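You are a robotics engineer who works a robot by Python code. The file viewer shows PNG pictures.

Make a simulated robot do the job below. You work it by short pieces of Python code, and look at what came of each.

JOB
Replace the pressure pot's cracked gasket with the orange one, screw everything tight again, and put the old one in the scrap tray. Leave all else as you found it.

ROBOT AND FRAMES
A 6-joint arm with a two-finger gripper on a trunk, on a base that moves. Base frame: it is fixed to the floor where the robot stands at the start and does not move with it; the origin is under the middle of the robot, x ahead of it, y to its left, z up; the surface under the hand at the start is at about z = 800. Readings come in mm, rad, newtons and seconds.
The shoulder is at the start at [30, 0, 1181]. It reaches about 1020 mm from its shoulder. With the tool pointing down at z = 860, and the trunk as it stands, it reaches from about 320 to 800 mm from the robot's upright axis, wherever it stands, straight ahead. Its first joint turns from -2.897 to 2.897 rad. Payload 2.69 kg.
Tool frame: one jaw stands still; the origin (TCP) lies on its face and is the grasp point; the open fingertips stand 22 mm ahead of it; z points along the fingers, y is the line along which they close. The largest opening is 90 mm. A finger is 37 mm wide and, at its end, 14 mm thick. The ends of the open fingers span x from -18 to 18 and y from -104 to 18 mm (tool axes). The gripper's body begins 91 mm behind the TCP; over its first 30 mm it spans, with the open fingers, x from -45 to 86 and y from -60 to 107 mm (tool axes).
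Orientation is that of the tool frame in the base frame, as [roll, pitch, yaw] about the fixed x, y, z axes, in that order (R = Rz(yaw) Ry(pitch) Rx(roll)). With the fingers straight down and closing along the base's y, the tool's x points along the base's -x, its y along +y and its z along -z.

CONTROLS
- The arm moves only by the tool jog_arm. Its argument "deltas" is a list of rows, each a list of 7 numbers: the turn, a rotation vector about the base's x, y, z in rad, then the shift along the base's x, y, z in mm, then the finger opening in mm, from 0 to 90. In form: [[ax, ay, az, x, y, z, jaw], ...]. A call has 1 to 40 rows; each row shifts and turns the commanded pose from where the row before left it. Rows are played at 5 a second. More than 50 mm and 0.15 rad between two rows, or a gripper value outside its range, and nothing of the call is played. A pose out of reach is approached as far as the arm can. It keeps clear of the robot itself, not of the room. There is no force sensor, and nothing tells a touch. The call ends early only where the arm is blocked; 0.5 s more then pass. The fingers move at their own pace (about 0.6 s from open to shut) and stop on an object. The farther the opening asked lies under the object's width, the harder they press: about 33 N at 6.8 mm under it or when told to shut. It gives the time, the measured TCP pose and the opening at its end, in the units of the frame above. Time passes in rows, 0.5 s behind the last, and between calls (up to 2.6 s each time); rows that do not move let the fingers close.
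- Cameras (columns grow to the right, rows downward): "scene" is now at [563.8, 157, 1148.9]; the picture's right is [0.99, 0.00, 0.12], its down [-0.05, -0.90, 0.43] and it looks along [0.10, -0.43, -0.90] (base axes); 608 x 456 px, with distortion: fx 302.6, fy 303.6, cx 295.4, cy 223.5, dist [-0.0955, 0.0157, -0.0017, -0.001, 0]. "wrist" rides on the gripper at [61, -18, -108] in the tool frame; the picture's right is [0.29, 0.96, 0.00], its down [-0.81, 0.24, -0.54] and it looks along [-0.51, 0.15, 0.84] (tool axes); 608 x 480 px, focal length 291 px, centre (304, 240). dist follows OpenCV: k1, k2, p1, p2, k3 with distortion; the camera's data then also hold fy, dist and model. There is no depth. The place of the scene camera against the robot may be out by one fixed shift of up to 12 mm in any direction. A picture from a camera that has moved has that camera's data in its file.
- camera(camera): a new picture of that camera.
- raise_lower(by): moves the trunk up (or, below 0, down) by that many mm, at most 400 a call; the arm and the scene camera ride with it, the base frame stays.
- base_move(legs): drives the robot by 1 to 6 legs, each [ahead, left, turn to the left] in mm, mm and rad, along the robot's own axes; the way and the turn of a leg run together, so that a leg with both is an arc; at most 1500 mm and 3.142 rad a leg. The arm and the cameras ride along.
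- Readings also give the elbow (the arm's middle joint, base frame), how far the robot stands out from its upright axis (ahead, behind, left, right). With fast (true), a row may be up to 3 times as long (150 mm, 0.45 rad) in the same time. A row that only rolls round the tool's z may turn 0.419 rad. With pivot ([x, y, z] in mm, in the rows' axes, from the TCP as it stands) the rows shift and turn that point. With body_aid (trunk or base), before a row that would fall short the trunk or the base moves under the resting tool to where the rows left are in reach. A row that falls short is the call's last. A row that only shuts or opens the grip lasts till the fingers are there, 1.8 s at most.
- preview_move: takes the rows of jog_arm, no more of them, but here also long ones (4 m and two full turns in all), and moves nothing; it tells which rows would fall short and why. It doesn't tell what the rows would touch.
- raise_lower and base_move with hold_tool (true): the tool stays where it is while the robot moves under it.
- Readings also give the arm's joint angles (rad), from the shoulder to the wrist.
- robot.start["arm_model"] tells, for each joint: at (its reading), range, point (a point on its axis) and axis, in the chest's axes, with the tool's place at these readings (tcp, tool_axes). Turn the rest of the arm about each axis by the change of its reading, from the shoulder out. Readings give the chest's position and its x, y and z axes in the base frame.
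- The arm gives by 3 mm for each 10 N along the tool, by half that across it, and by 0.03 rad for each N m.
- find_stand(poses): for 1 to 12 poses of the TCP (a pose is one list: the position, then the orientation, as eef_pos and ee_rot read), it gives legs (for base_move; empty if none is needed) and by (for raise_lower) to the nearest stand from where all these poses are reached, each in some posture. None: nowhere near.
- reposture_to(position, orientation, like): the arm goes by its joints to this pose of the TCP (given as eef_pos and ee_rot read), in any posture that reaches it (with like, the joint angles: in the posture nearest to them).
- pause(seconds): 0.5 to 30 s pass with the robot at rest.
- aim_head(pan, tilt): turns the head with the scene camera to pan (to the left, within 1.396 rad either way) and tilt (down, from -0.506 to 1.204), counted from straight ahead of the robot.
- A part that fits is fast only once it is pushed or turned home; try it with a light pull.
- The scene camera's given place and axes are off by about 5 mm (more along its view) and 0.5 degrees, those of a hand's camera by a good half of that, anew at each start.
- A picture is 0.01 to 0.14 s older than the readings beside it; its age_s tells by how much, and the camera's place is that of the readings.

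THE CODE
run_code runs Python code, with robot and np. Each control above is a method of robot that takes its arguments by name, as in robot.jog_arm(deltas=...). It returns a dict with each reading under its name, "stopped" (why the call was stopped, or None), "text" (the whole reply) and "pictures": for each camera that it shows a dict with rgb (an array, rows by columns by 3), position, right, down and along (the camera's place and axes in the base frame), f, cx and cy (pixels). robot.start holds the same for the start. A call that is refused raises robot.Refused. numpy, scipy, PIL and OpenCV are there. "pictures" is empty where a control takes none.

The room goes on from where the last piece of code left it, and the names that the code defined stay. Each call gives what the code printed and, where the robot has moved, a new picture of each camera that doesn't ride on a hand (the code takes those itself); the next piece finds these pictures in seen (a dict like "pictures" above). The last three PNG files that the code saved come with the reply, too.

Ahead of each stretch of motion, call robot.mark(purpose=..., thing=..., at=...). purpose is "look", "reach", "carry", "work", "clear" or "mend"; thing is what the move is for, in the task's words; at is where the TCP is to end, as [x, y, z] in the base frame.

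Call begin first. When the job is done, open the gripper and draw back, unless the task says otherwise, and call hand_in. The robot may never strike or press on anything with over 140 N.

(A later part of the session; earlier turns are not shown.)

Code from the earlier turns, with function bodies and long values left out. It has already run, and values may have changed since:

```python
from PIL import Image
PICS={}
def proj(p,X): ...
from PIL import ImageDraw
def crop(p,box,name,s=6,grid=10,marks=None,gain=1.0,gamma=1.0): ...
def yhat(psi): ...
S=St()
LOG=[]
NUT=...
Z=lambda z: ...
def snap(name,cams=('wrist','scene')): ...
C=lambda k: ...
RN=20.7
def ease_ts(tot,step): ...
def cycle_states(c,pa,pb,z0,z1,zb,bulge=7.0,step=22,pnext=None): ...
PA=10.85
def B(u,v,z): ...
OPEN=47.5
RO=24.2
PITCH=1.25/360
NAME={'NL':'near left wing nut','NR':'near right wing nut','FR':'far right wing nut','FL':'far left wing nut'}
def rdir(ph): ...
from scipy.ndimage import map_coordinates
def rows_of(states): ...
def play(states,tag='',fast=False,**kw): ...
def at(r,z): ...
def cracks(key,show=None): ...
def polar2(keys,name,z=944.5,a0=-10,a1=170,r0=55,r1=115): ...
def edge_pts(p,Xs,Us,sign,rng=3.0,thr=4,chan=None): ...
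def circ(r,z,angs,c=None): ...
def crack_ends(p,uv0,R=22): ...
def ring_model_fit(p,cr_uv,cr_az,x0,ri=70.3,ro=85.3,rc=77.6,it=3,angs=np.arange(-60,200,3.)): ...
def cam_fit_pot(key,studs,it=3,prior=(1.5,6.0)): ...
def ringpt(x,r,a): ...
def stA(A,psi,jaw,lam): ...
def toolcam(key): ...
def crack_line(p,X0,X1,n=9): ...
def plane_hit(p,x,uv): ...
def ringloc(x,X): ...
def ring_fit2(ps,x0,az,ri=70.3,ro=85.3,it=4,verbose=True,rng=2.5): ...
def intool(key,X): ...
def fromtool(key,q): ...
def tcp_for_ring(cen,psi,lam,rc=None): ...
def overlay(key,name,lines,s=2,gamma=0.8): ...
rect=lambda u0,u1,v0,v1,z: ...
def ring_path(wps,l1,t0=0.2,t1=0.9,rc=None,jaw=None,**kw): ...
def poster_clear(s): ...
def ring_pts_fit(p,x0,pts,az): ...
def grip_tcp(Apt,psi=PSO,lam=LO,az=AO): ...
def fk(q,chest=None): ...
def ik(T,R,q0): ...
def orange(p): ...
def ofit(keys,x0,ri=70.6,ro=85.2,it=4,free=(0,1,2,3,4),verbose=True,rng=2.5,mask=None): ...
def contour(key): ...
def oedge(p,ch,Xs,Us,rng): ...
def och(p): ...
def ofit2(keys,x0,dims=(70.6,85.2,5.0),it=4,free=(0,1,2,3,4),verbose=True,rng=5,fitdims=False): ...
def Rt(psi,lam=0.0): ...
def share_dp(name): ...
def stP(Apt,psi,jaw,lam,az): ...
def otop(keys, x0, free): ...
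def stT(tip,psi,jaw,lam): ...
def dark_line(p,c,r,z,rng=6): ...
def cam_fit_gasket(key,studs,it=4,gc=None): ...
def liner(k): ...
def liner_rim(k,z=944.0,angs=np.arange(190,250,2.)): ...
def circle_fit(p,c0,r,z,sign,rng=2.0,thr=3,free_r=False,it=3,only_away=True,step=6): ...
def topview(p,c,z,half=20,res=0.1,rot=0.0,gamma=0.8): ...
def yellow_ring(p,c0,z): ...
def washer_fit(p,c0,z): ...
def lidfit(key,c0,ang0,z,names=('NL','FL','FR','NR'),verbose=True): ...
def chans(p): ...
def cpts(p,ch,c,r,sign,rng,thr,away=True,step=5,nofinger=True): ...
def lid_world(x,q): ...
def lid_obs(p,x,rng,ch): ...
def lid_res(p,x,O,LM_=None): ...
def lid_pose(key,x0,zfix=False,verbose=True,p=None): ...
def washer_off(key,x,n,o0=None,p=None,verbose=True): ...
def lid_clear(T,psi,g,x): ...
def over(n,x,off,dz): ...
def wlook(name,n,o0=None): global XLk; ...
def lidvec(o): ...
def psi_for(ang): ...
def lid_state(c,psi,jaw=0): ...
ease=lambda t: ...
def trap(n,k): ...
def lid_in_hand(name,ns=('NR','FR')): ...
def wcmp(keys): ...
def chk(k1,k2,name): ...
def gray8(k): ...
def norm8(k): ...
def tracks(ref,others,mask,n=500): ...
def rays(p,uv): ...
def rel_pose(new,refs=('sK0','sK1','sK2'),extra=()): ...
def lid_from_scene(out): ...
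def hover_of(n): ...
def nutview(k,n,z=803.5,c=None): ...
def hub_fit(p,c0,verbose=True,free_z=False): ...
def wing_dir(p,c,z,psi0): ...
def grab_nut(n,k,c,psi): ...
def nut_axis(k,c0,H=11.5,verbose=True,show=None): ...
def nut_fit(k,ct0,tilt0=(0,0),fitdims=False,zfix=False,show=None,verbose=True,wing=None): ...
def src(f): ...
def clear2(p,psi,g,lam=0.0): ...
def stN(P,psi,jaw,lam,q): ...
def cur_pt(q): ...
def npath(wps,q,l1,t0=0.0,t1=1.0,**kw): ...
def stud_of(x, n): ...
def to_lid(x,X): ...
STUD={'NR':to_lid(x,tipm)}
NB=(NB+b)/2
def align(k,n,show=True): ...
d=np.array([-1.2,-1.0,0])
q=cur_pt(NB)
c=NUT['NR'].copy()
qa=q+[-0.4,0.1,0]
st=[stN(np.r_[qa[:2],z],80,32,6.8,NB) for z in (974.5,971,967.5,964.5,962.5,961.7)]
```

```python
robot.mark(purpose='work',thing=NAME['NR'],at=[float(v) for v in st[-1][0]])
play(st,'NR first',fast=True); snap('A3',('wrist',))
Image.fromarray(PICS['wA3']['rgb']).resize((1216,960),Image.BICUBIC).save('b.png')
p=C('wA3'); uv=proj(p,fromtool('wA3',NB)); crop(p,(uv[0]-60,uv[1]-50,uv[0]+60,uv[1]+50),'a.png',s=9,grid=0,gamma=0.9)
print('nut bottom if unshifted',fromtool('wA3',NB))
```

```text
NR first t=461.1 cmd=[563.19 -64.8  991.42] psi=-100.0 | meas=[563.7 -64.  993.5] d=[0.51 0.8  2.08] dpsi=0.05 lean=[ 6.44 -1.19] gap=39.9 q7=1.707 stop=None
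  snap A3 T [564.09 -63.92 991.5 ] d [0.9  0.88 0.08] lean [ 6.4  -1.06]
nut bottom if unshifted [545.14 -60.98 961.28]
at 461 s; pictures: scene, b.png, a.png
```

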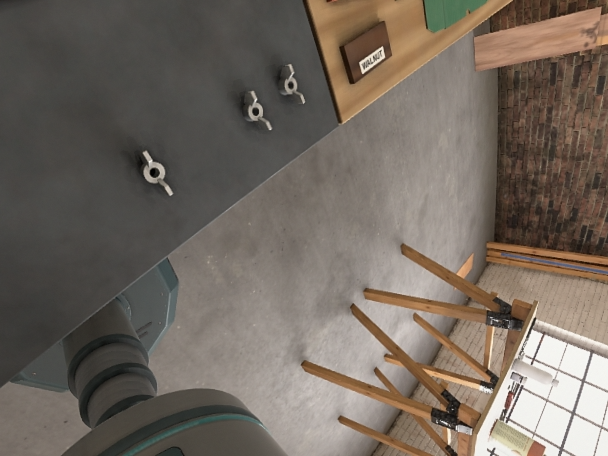

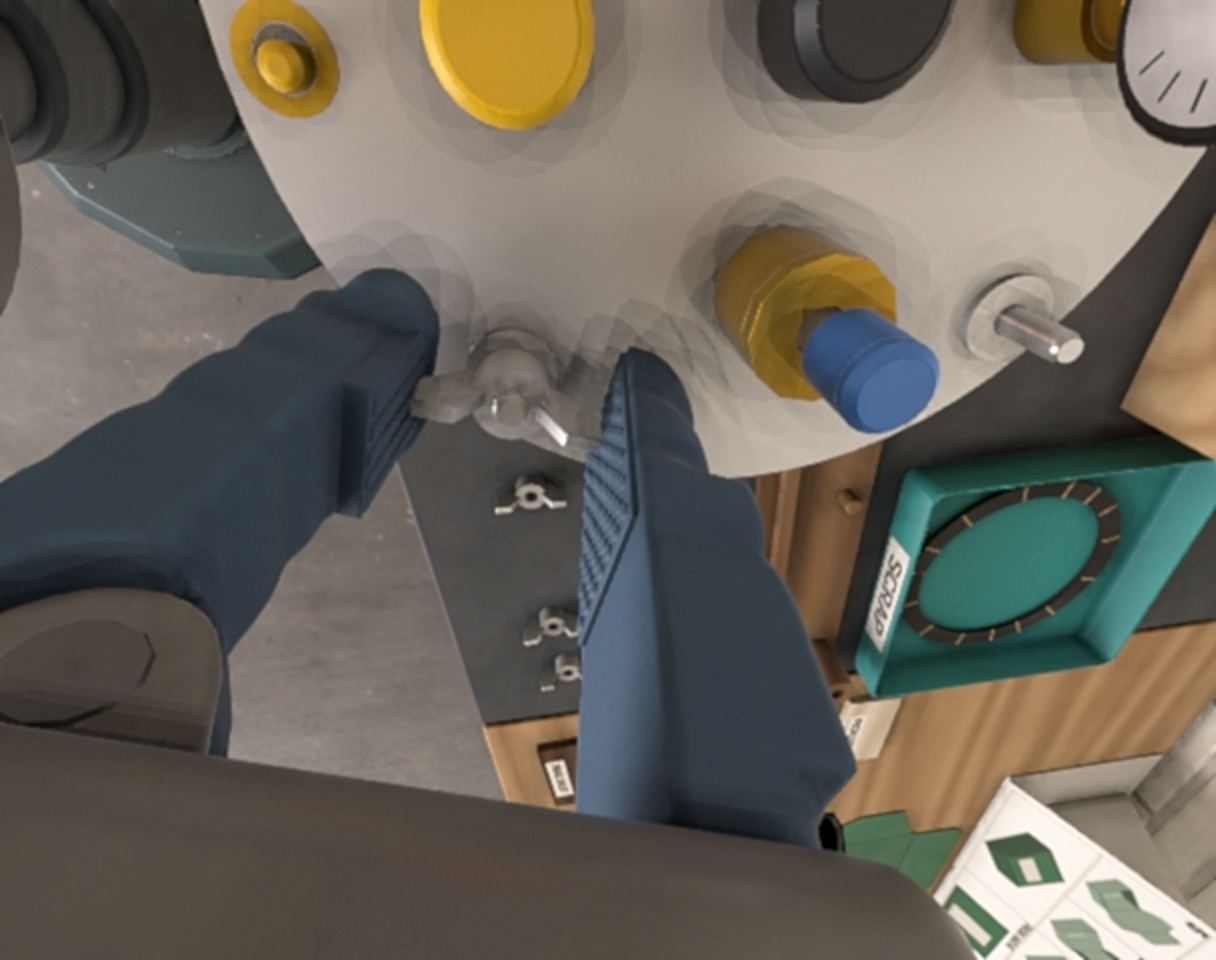

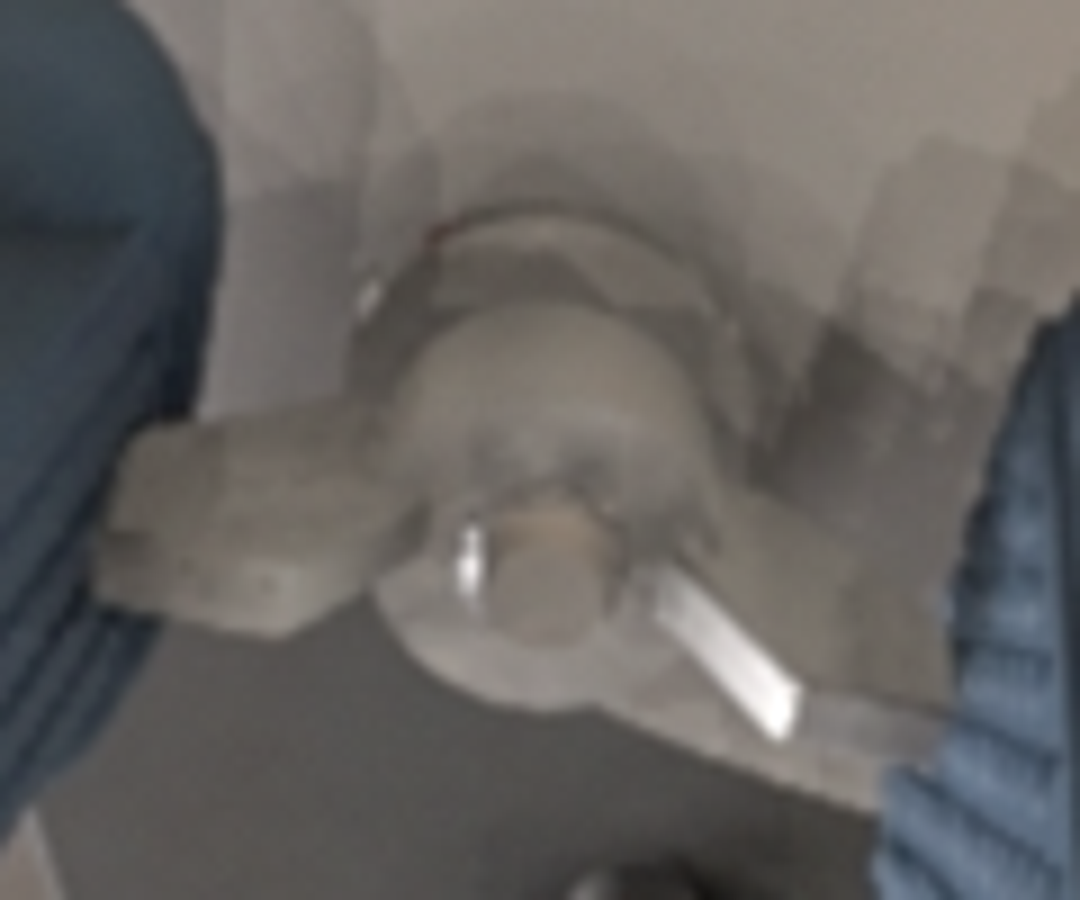

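```python
RANGE={'NR':(-100,80,2.0),'FR':(-30,150,-4.0),'NL':(-8,172,7.0)}
TURN={'NR':180.0}
def zgrip(turn): return 963.3-PITCH*turn+29.7
def tighten_cycle(n,pn=None,step=21,pa=None):
    lo,hi,bu=RANGE[n]; pn=lo if pn is None else pn; pa=lo if pa is None else pa
    z0=zgrip(TURN[n]); z1=zgrip(TURN[n]+hi-pn)
    st=cycle_states(NUT[n],pa,hi,z0,z1,-0.6,bulge=bu,step=step,pnext=pn)
    st=[(s[0],s[1],s[2],0.0) for s in st]
    if abs(S.lam)>0.1:
        for i,(w,dr) in enumerate(((1,-1.4),(0.85,-0.6),(0.55,0),(0.25,0),(0.05,0))):
            s=st[i]; st[i]=(s[0]+yhat(s[1])*dr+Z((S.p[2]-z0)*w),s[1],s[2],S.lam*w)
    else:
        for i,w in enumerate((1,0.6,0.2)):
            s=st[i]; st[i]=(s[0]+Z((S.p[2]-z0)*w),s[1],s[2],0.0)
    return st
st=tighten_cycle('NR')
print([(round(s[1]),clear2(s[0],s[1],max(s[2],40.7),s[3])[0]) for s in st],len(st))
print([(a,clear2(NUT['NR']+yhat(a)*RN+Z(987.5),a,40.7)) for a in range(-175,-90,10)])
print([(a,clear2(NUT['NR']+yhat(a)*RO+Z(987.5),a,47.5)) for a in range(-175,-90,10)])
robot.mark(purpose='work',thing=NAME['NR'],at=[float(v) for v in st[-1][0]])
play(st,'NR 2',fast=True); TURN['NR']+=180; snap('A4',('wrist',))
def nutpic(k,name=None,s=7):
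    p=C(k); uv=proj(p,fromtool(k,[0,-21,24])); return crop(p,(uv[0]-65,uv[1]-50,uv[0]+65,uv[1]+45),name,s=s,grid=0,gamma=0.8)
nutpic('wA4','a.png')
```

```text
[(-100, 15.8), (-100, 14.0), (-90, 11.3), (-70, 14.5), (-50, 11.7), (-30, 13.4), (-10, 13.3), (10, 14.0), (30, 13.4), (50, 20.5), (70, 15.9), (80, 9.5), (80, 10.8), (80, 11.7), (80, 11.7), (70, 16.5), (50, 21.8), (30, 17.1), (10, 19.2), (-10, 18.8), (-30, 17.3), (-50, 16.4), (-70, 19.1), (-90, 15.9), (-100, 16.8)] 25
[(-175, (8.9, 'yel')), (-165, (7.3, 'yel')), (-155, (9.6, 'yel')), (-145, (13.1, 'yel')), (-135, (18.3, 'yel')), (-125, (24.7, 'gland')), (-115, (20.4, 'gland')), (-105, (17.8, 'gland')), (-95, (16.0, 'gland'))]
[(-175, (6.7, 'yel')), (-165, (5.1, 'yel')), (-155, (8.0, 'yel')), (-145, (11.9, 'yel')), (-135, (17.7, 'yel')), (-125, (24.4, 'gland')), (-115, (19.1, 'gland')), (-105, (15.4, 'gland')), (-95, (13.1, 'gland'))]
NR 2 t=466.9 cmd=[564.78 -65.49 991.15] psi=-100.0 | meas=[565.6 -64.7 992.2] d=[0.82 0.79 1.05] dpsi=-0.19 lean=[-0.32  0.35] gap=40.7 q7=1.658 stop=None
  snap A4 T [564.1  -64.94 991.47] d [-0.68  0.55  0.32] lean [-0.47  0.34]
at 467 s; pictures: scene, a.png
```

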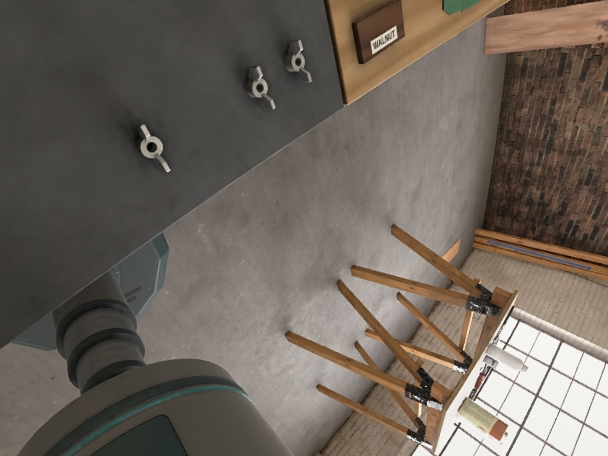

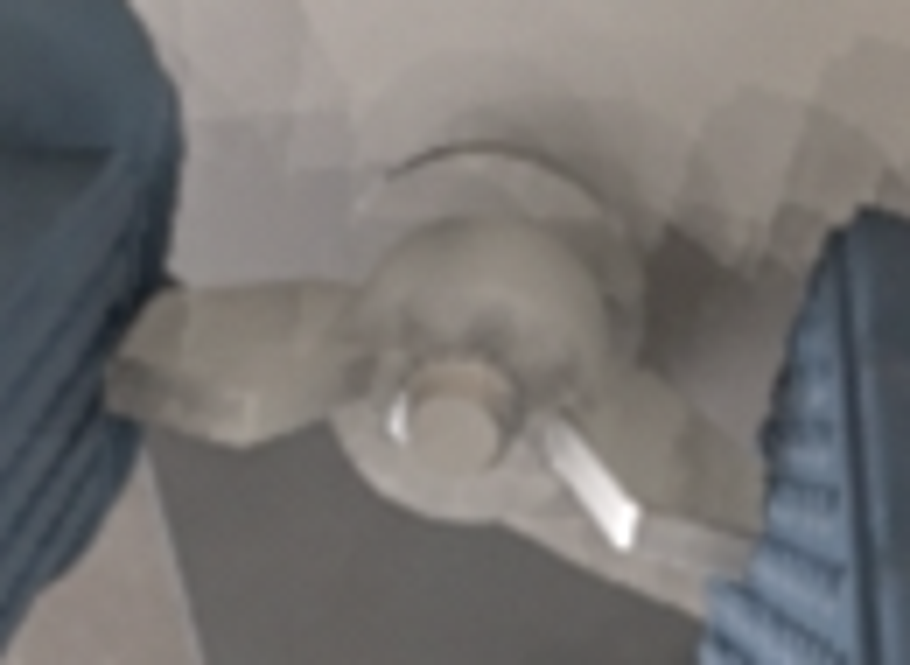

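```python
def run_cycles(n,k,tagn):
    ims=[]
    for i in range(k):
        st=tighten_cycle(n); r=play(st,f'{n} {int(TURN[n])+180}',fast=True); TURN[n]+=180
        key=f'{tagn}{int(TURN[n])}'; snap(key,('wrist',)); ims.append(np.array(nutpic('w'+key,s=4)))
        if r['stopped'] or not (39.8<r['finger_gap']<41.5) or abs(LOG[-1]['mpsi']-S.psi)>1.2: print('CHECK'); break
    while len(ims)%3: ims.append(ims[0]*0)
    h=min(i.shape[0] for i in ims); w=min(i.shape[1] for i in ims)
    Image.fromarray(np.vstack([np.hstack([im[:h,:w] for im in ims[j:j+3]]) for j in range(0,len(ims),3)])).save('a.png')
run_cycles('NR',5,'tNR')
```

```text
NR 540 t=472.8 cmd=[564.78 -65.49 990.52] psi=-100.0 | meas=[565.4 -64.2 989.6] d=[ 0.62  1.29 -0.92] dpsi=-0.47 lean=[0.09 0.28] gap=40.5 q7=1.663 stop=None
  snap tNR540 T [564.38 -64.46 988.94] d [-0.4   1.04 -1.58] lean [0.1  0.24]
NR 720 t=478.8 cmd=[564.78 -65.49 989.9 ] psi=-100.0 | meas=[565.3 -64.7 991.2] d=[0.52 0.79 1.3 ] dpsi=-0.01 lean=[-0.11  0.25] gap=40.6 q7=1.655 stop=None
  snap tNR720 T [564.75 -65.54 991.24] d [-0.03 -0.05  1.34] lean [-0.17  0.22]
NR 900 t=484.9 cmd=[564.78 -65.49 989.27] psi=-100.0 | meas=[564.5 -64.  988.2] d=[-0.28  1.49 -1.07] dpsi=-0.19 lean=[ 0.2  -0.04] gap=40.4 q7=1.672 stop=None
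  snap tNR900 T [563.2  -63.75 988.32] d [-1.58  1.74 -0.96] lean [-0.01  0.08]
NR 1080 t=490.9 cmd=[564.78 -65.49 988.65] psi=-100.0 | meas=[564.9 -64.4 989.4] d=[0.12 1.09 0.75] dpsi=0.10 lean=[-0.05  0.24] gap=40.8 q7=1.662 stop=None
  snap tNR1080 T [563.99 -64.25 989.23] d [-0.79  1.24  0.58] lean [-0.15  0.22]
NR 1260 t=496.7 cmd=[564.78 -65.49 988.02] psi=-100.0 | meas=[564.8 -64.4 990.5] d=[0.02 1.09 2.48] dpsi=-0.36 lean=[-0.07  0.42] gap=40.8 q7=1.66 stop=None
  snap tNR1260 T [564.2  -64.03 990.45] d [-0.58  1.46  2.42] lean [-0.08  0.31]
at 497 s; pictures: scene, a.png
```

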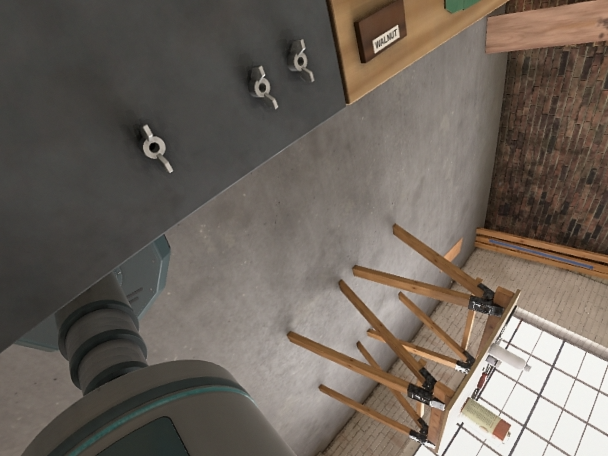

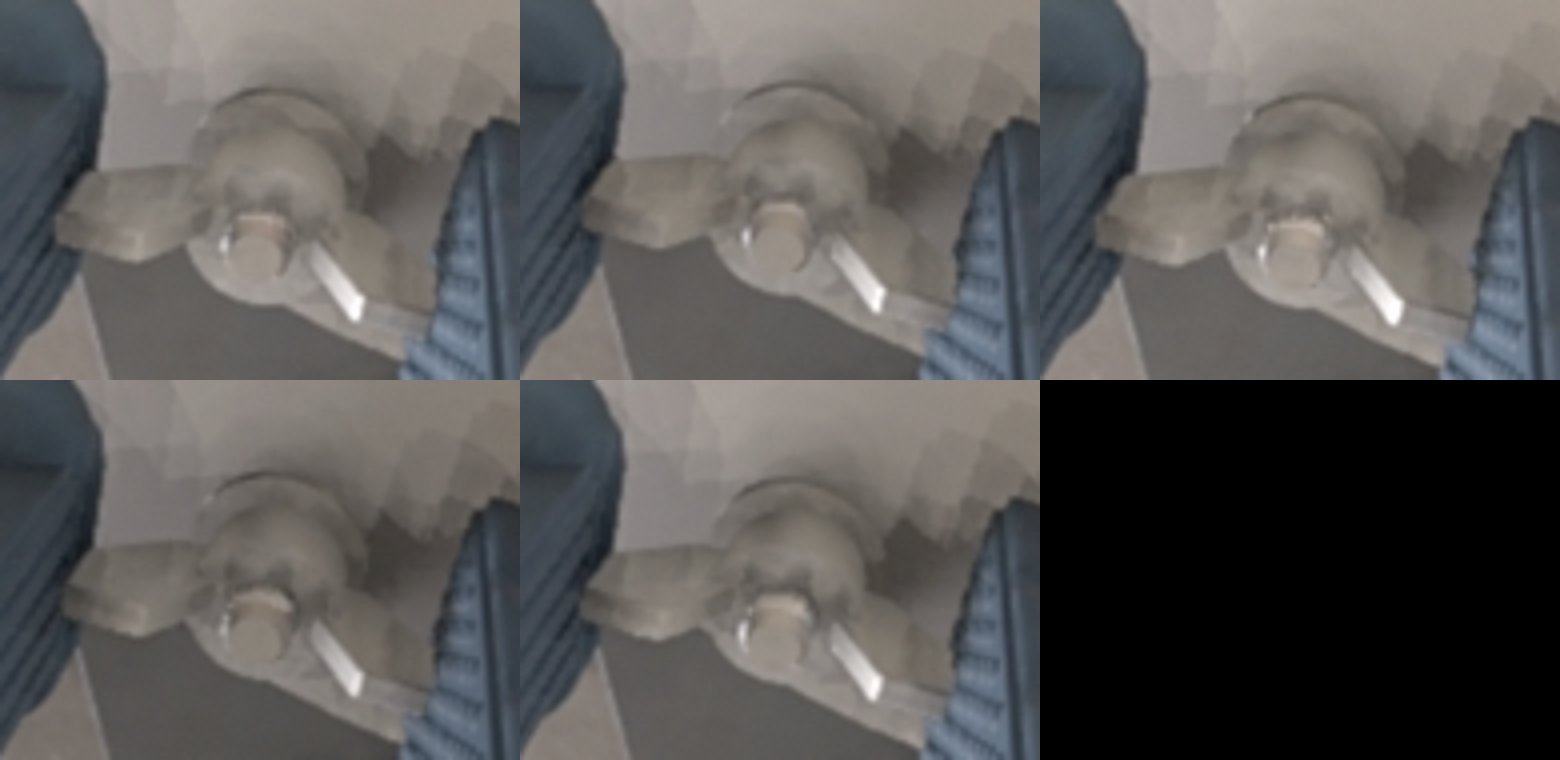

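```python
Xp=B(330,0,930)
cands=[]
for k in PICS:
    p=C(k); v=Xp-p['position']
    if v@p['along']<0.75*np.linalg.norm(v): continue
    uv=proj(p,Xp)
    if 60<uv[0]<550 and 60<uv[1]<400: cands.append((round(float(np.linalg.norm(v))),k,uv.round()))
cands.sort(key=lambda x:x[0]); print(cands[:30])
ims=[Image.fromarray(PICS[k]['rgb']).resize((608,456)) for _,k,_ in cands[:6]]
Image.fromarray(np.vstack([np.hstack(ims[:3]),np.hstack(ims[3:6])])).save('a.png')
```

```text
[(258, 'spreFR', array([244., 113.])), (302, 'sO5', array([361., 240.])), (305, 'sO4', array([354., 236.])), (306, 'sO6', array([360., 243.])), (310, 'sG17', array([356., 258.])), (311, 'sG15', array([362., 263.])), (311, 'sG16', array([354., 262.])), (313, 'sG14', array([361., 265.])), (319, 'sG18', array([346., 268.])), (321, 'sG12', array([341., 259.])), (322, 'sG7', array([327., 234.])), (322, 'sG8', array([327., 234.])), (322, 'sG9', array([326., 233.])), (324, 'sG6', array([325., 237.])), (325, 'sG10', array([321., 228.])), (325, 'sG11', array([321., 228.])), (326, 'sG5', array([317., 236.])), (332, 'sO3', array([318., 243.])), (360, 's22', array([334.,  99.])), (383, 'wpreFR', array([270., 388.])), (391, 's1', array([282., 145.])), (404, 'sG0', array([300., 144.])), (404, 'sG1', array([300., 145.])), (408, 's2', array([244., 337.])), (472, 'sL0', array([363., 364.])), (508, 'w1', array([226., 374.])), (509, 'w0', array([226., 373.])), (523, 'sK4', array([436., 358.])), (523, 'sL13', array([443., 360.])), (524, 'sK5', array([443., 361.]))]
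at 497 s; pictures: a.png
```

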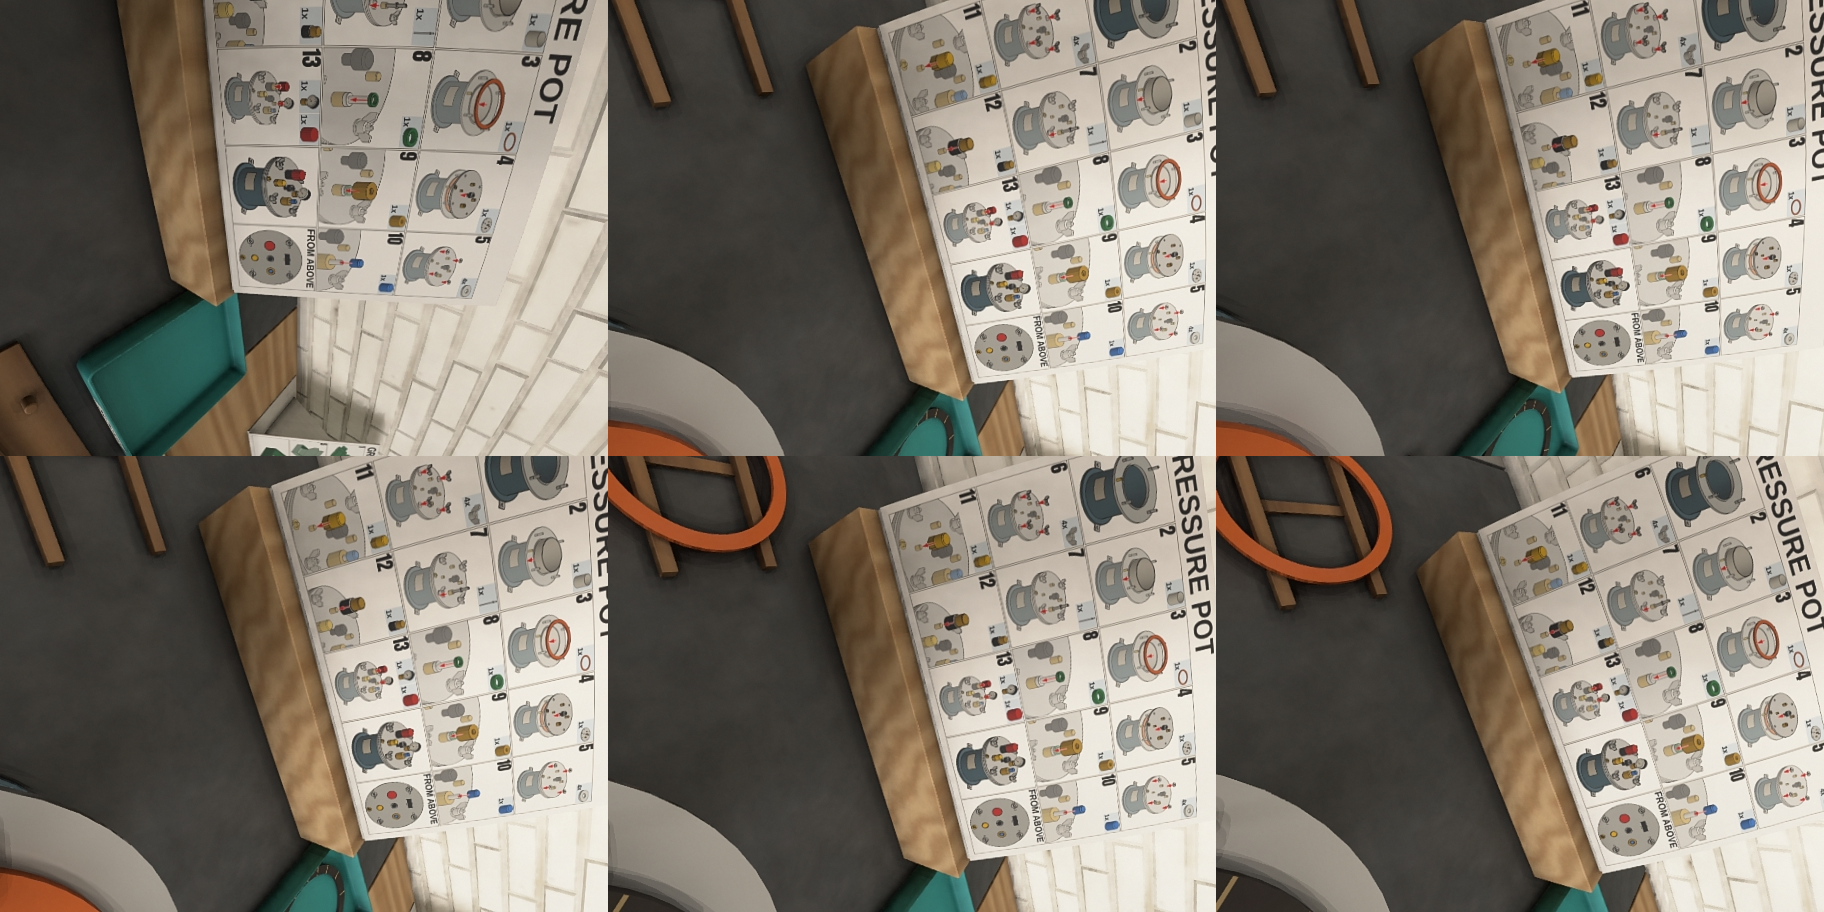

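```python
def last_stroke(n,pfast,pend,slow=6.0):
    lo,hi,bu=RANGE[n]; st=tighten_cycle(n)
    i=max(j for j,s in enumerate(st) if abs(s[1]-hi)<1e-6); st=st[:i+1]; z0=st[-1][0][2]
    a=hi; v=10.
    while a>pend+1e-6:
        a=max(pend,a-v); st.append((NUT[n]+yhat(a)*RN+Z(z0-PITCH*(hi-a)),a,32,0.0))
        v=min(21,max(slow,np.sqrt(max(0,slow**2+2*4.5*(a-pfast-10)))))
    return st
st=last_stroke('NR',-75,-110); print([round(s[1]) for s in st])
robot.mark(purpose='work',thing=NAME['NR'],at=[float(v) for v in st[-1][0]])
play(st,'NR last',fast=True); TURN['NR']+=190; snap('A5',('wrist',))
Image.fromarray(np.hstack([nutpic('wtNR1260'),nutpic('wA5')])).save('a.png')
```

```text
[-100, -100, -90, -70, -50, -30, -10, 10, 30, 50, 70, 80, 80, 80, 80, 70, 49, 28, 7, -14, -35, -52, -65, -71, -77, -83, -89, -95, -101, -107, -110]
NR last t=503.6 cmd=[563.85 -68.98 987.97] psi=-110.0 | meas=[564.6 -65.6 989.2] d=[0.75 3.38 1.23] dpsi=0.02 lean=[0.07 0.28] gap=40.8 q7=1.822 stop=None
  snap A5 T [563.28 -66.88 988.17] d [-0.57  2.1   0.21] lean [-0.17  0.31]
at 504 s; pictures: scene, a.png
```

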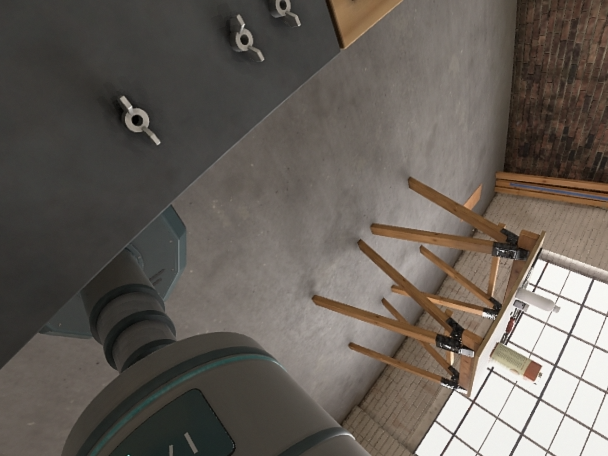

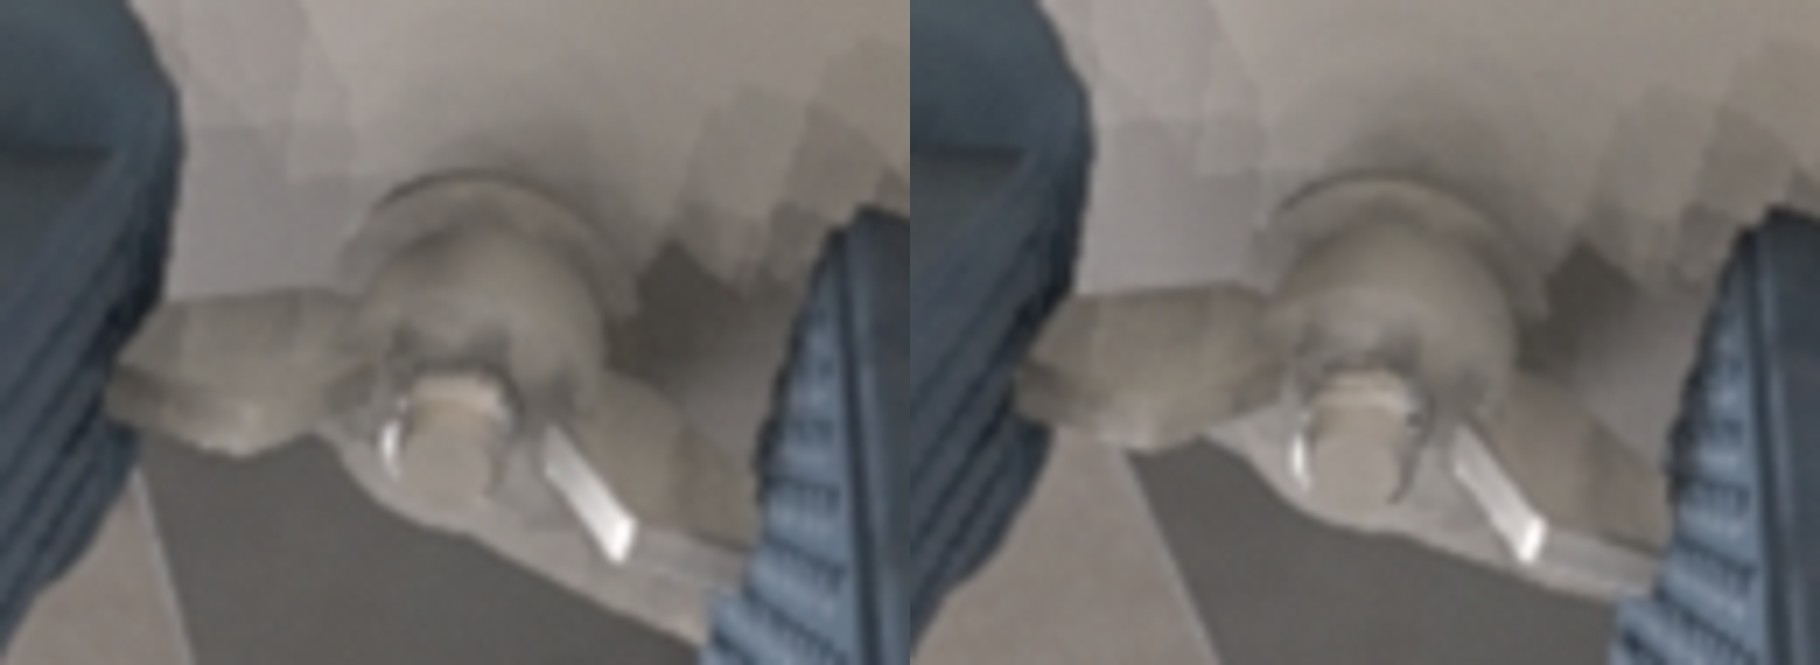

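```python
def turn_on(n,pend,step=6.0):
    a0=S.psi; k=int(np.ceil(abs(pend-a0)/step)); z0=S.p[2]
    return [(NUT[n]+yhat(a)*RN+Z(z0-PITCH*(a0-a)),a,32,0.0) for a in np.linspace(a0,pend,k+1)[1:]]
st=turn_on('NR',-145)
play(st,'NR on'); TURN['NR']+=35; snap('A6',('wrist',))
Image.fromarray(np.hstack([nutpic('wA5'),nutpic('wA6')])).save('a.png')
```

```text
NR on t=505.4 cmd=[556.27 -78.86 987.84] psi=-145.0 | meas=[555.8 -78.3 989.5] d=[-0.47  0.56  1.66] dpsi=0.52 lean=[-0.45  0.14] gap=40.8 q7=2.405 stop=None
  snap A6 T [556.06 -77.78 987.27] d [-0.2   1.07 -0.58] lean [-0.34  0.31]
at 505 s; pictures: scene, a.png
```

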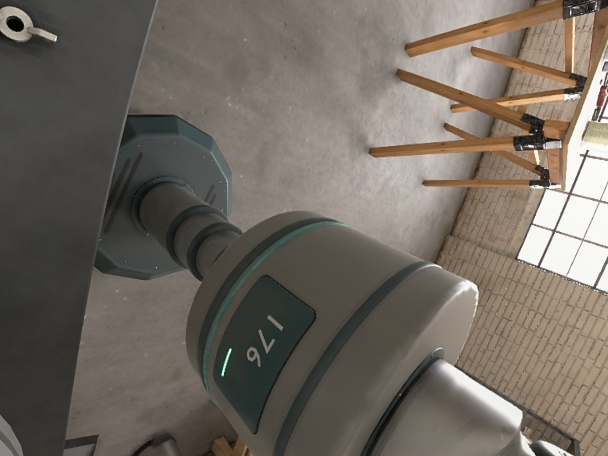

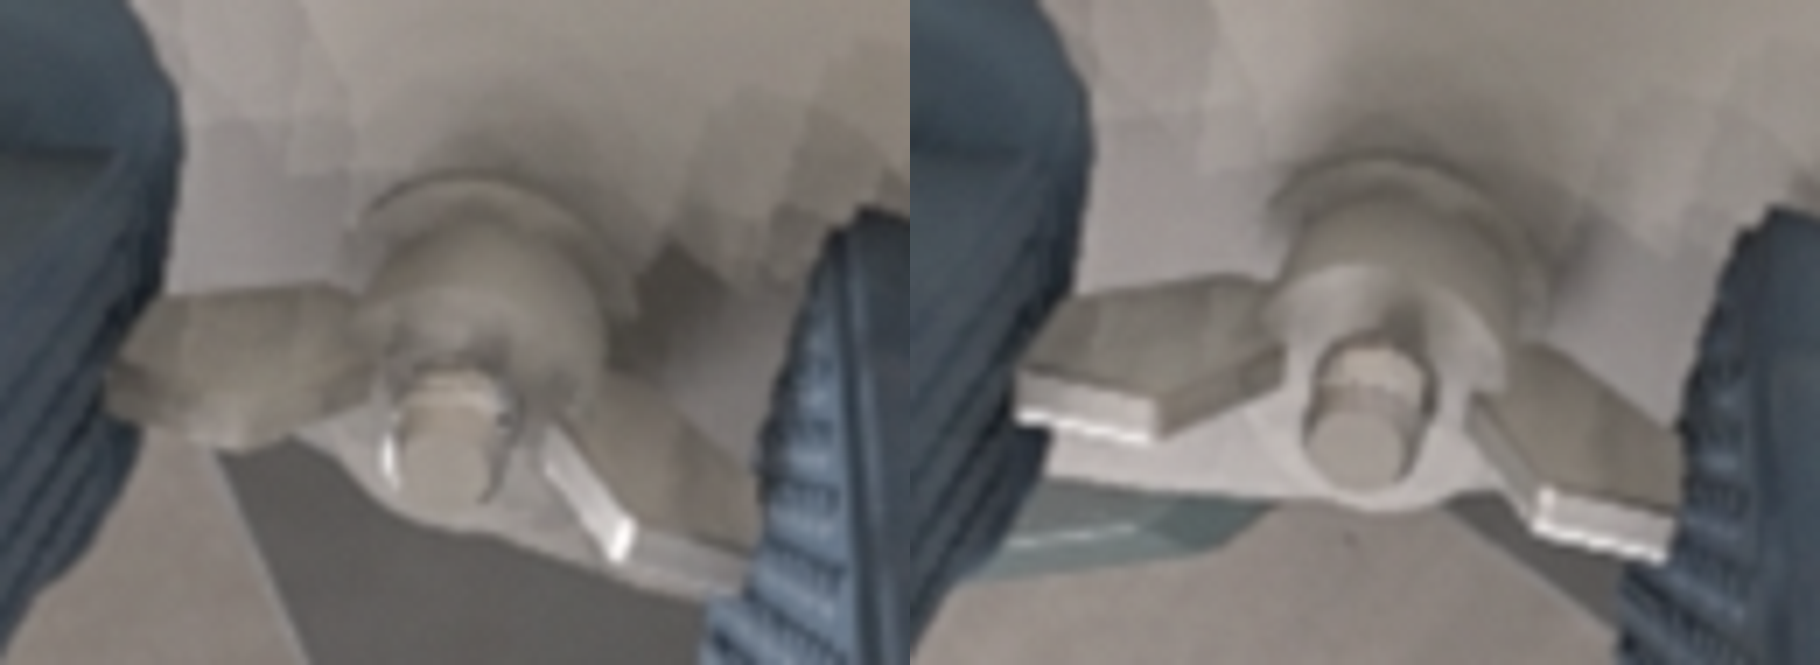

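```python
st=turn_on('NR',-160,5)
play(st,'NR on'); TURN['NR']+=15; snap('A7',('wrist',))
Image.fromarray(np.hstack([nutpic('wA6'),nutpic('wA7')])).save('a.png')
```

```text
NR on t=506.4 cmd=[551.47 -81.35 987.79] psi=-160.0 | meas=[550.9 -80.8 986.7] d=[-0.57  0.55 -1.09] dpsi=0.57 lean=[-0.24 -0.19] gap=39.9 q7=2.676 stop=None
  snap A7 T [551.04 -80.53 986.26] d [-0.44  0.82 -1.53] lean [-0.26 -0.34]
at 506 s; pictures: scene, a.png
```

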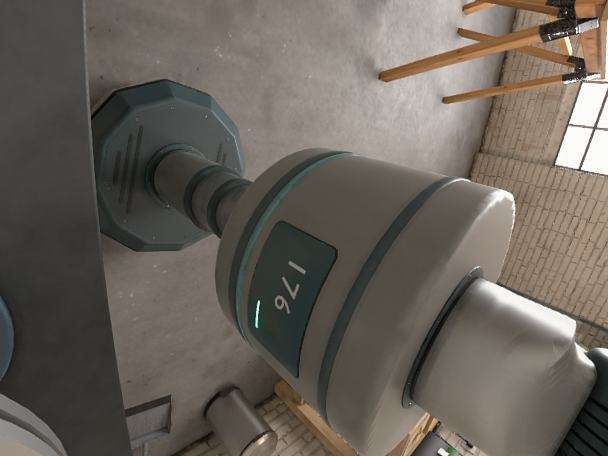

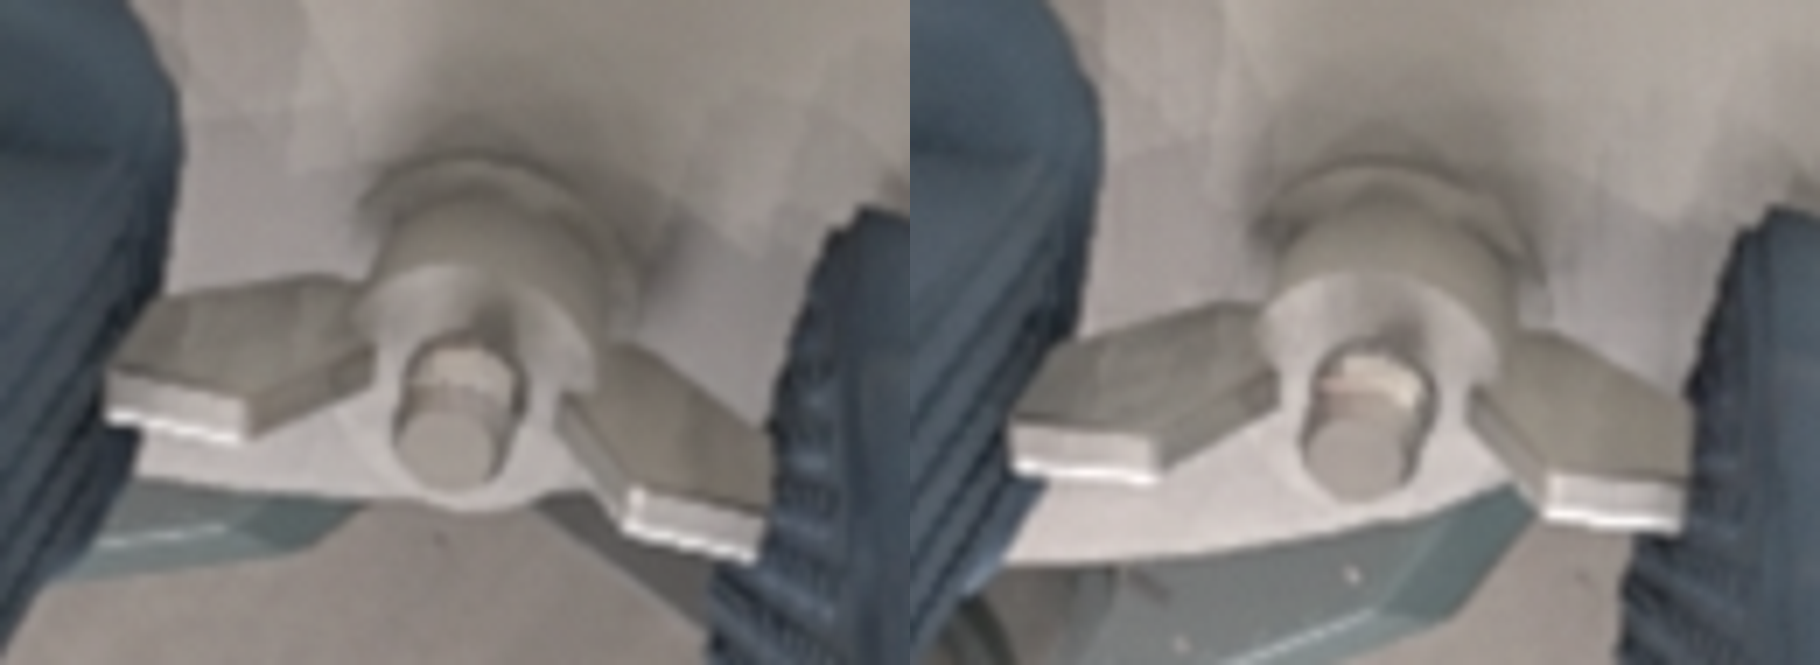

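```python
snap('A7b',('wrist',))
def nut_tv(k,n,z=982.5,half=27,res=0.12):
    p=C(k); im=Image.fromarray(topview(p,NUT[n],z,half=half,res=res,rot=PA)); ImageDraw.Draw(im).text((5,5),k+' psi %.0f'%PICS[k].get('psi',0),fill=(0,255,0)); return np.array(im)
row1=np.hstack([nut_tv(k,'NR') for k in ('wA5','wA6','wA7','wA7b')])
row2=np.hstack([nut_tv(k,n) for k,n in (('wNRf','NR'),('wFRf','FR'),('wpreFR','FR'),('wpreFL','FL'))])
Image.fromarray(np.vstack([row1,row2])).save('a.png')
Image.fromarray(np.vstack([np.hstack([nutpic(k,s=4) for k in ('w7','w8','w9')]),np.hstack([nutpic(k,s=4) for k in ('w10','wNRf','wFRf')])])).save('b.png')
for k in ('w5','w6','w7','w8','w9','w10','w11','wNRf','wFRf'): print(k,PICS[k].get('psi'),PICS[k].get('gap'),PICS[k]['T'])
```

```text
snap A7b T [551.04 -80.53 986.26] d [-0.44  0.82 -1.53] lean [-0.26 -0.34]
w5 -78.0 53.5 [ 542.87   70.84 1026.91]
w6 -165.0 51.7 [ 523.28   39.63 1020.53]
w7 -165.0 50.4 [524.58  45.99 987.97]
w8 -165 40.8 [522.99  49.4  987.64]
w9 -75.0 40.8 [537.99  74.99 987.96]
w10 50.0 40.8 [503.46  82.16 989.63]
w11 172.0 40.8 [516.99  50.22 988.66]
wNRf 80.0 40.8 [525.37 -58.39 988.03]
wFRf 150.0 40.6 [663.66 -54.04 989.07]
at 506 s; pictures: a.png, b.png
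```

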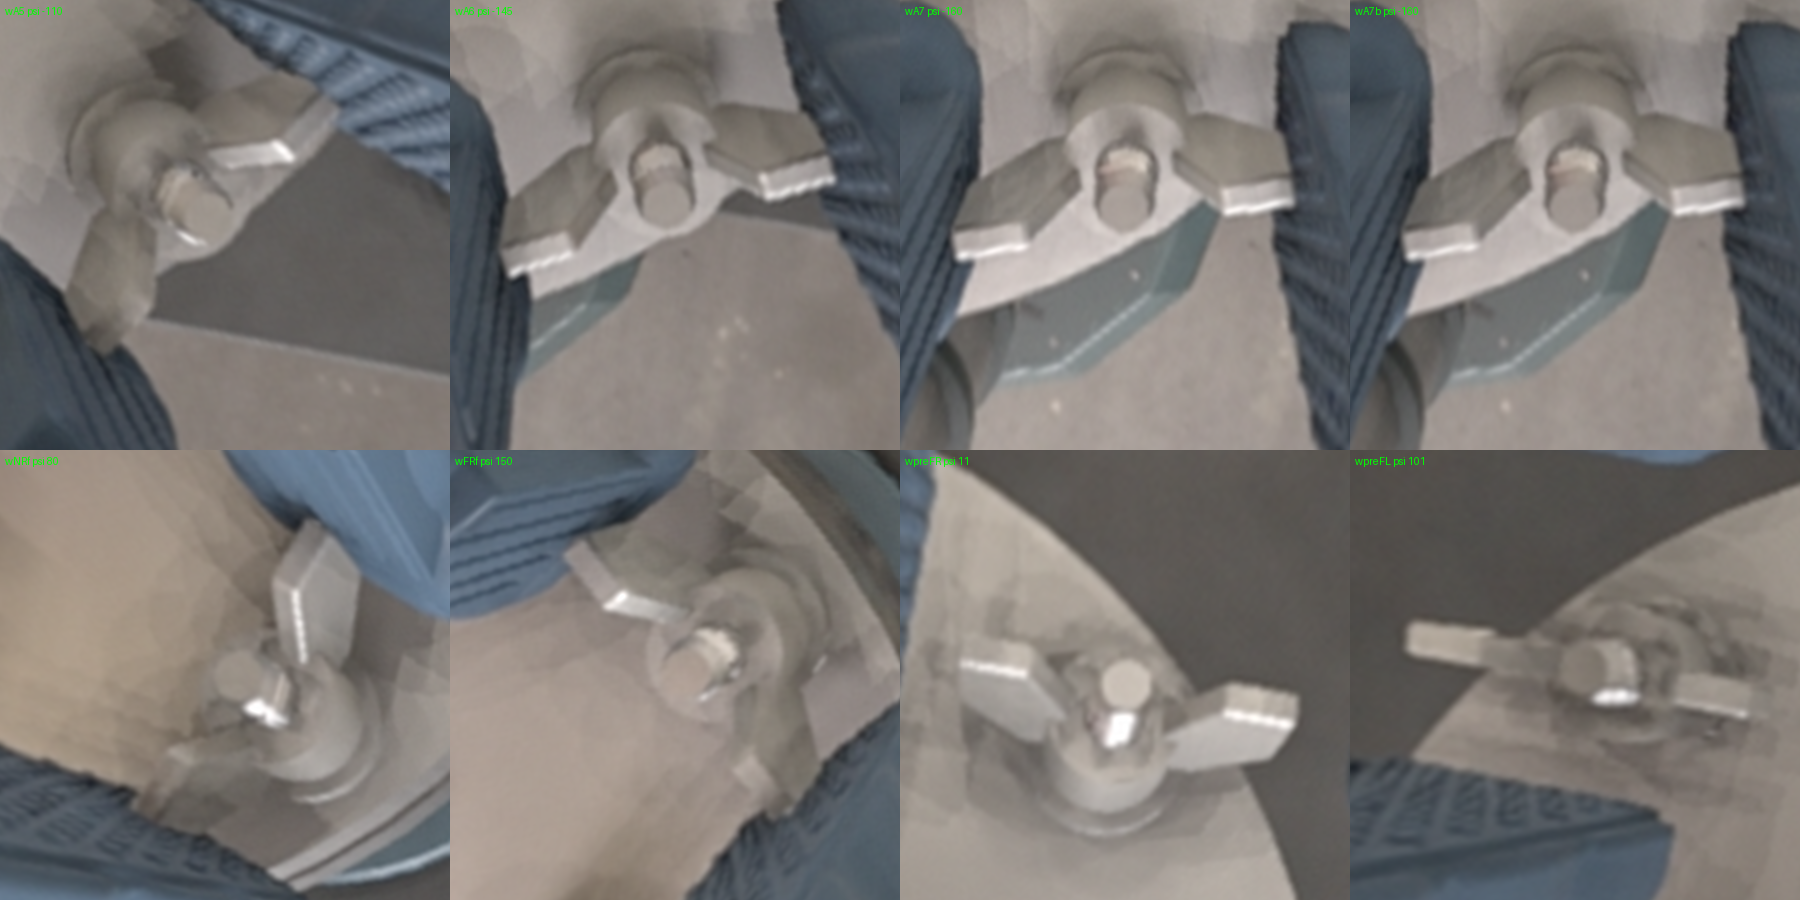

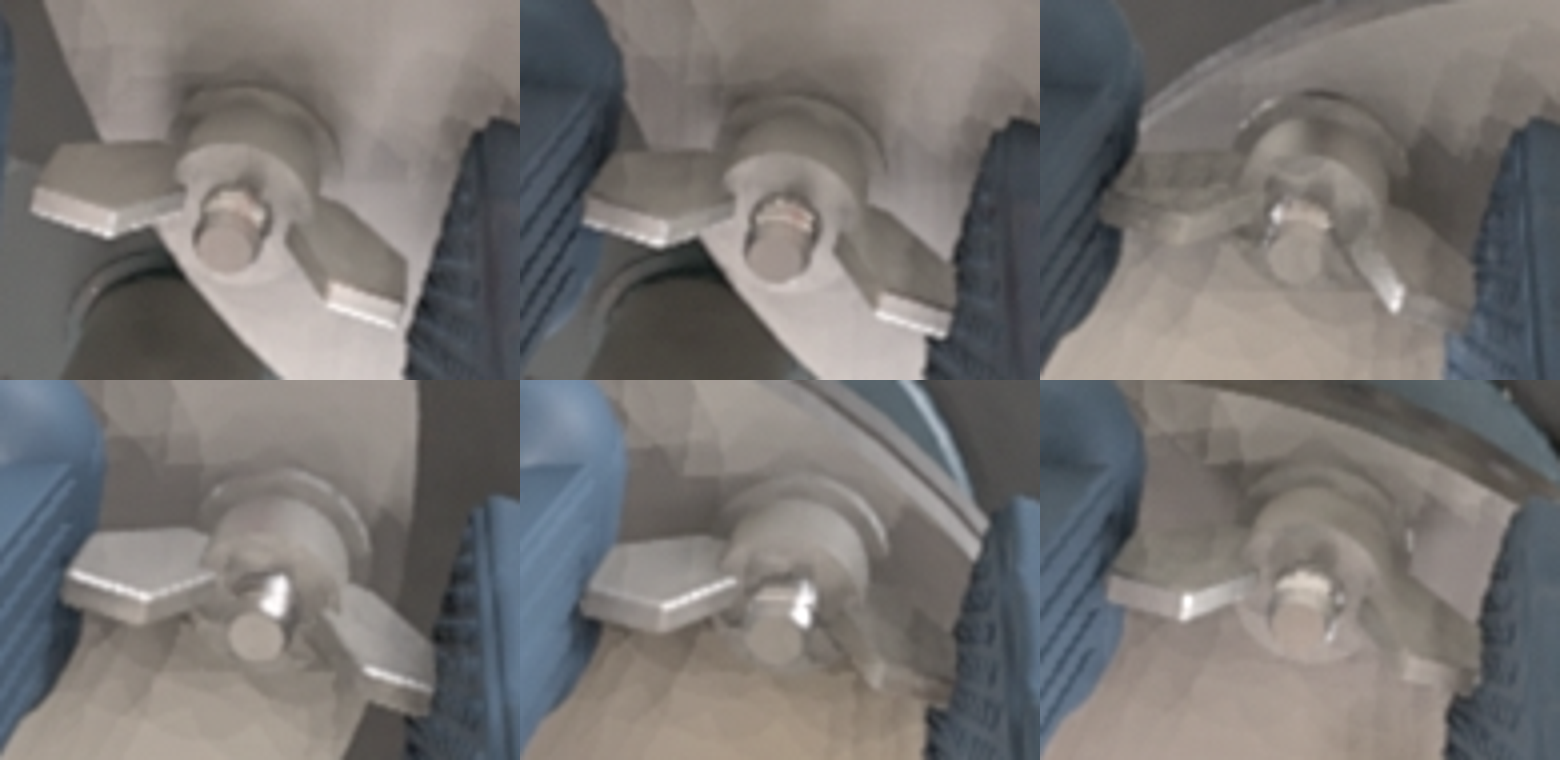

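```python
def wing_angle(k,n,psi0,z=982.3,rng=30):
    """psi of the wings from the long edges of their top faces (world)"""
    p=C(k); g=chans(p)['gray']; best=(-1,)
    for dx in np.arange(-2.5,2.6,0.5):
      for a in np.arange(-rng,rng+.1,1.0):
        d=yhat(psi0+a); nn=np.array([-d[1],d[0],0]); c=NUT[n]+Z(z)+nn*dx; sc=0
        for s in (1,-1):
            rr=np.arange(14,20.1,1.0)*s
            def v(t): 
                uv=proj(p,c+np.outer(rr,d)+nn*t); return map_coordinates(g,[uv[:,1],uv[:,0]],order=1).mean()
            sc+=abs(v(1.3)-v(2.7))+abs(v(-1.3)-v(-2.7))
        if sc>best[0]: best=(sc,psi0+a,dx)
    return best
for k,ps in (('wA5',-110),('wA6',-145),('wA7',-150)): print(k,wing_angle(k,'NR',ps,rng=12))
n='NR'; z0=988.0; c=NUT[n]
st=[(c+yhat(-160)*(RN+0.3)+Z(z0),-160,OPEN,0.0),(c+yhat(-159)*(RN+2.2)+Z(z0),-159,OPEN,0.0),(c+yhat(-153)*(RN+2.6)+Z(z0),-153,OPEN,0.0),(c+yhat(-148)*(RN+2)+Z(z0),-148,OPEN,0.0)]
play(st,'NR open'); snap('A8',('wrist',)); print(wing_angle('wA8','NR',-150,rng=12))
Image.fromarray(np.hstack([nut_tv(k,'NR') for k in ('wA6','wA7','wA8')])).save('a.png')
```

```text
wA5 (np.float32(70.019356), np.float64(-113.0), np.float64(0.5))
wA6 (np.float32(240.57025), np.float64(-142.0), np.float64(1.0))
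wA7 (np.float32(268.98602), np.float64(-140.0), np.float64(-2.0))
NR open t=507.8 cmd=[556.42 -81.15 988.  ] psi=-148.0 | meas=[557.7 -81.7 988.9] d=[ 1.28 -0.55  0.9 ] dpsi=0.08 lean=[-0.3   0.05] gap=46.7 q7=2.459 stop=None
  snap A8 T [557.31 -81.54 988.33] d [ 0.89 -0.39  0.33] lean [-0.33  0.13]
(np.float32(258.45987), np.float64(-148.0), np.float64(1.0))
at 508 s; pictures: scene, a.png
```

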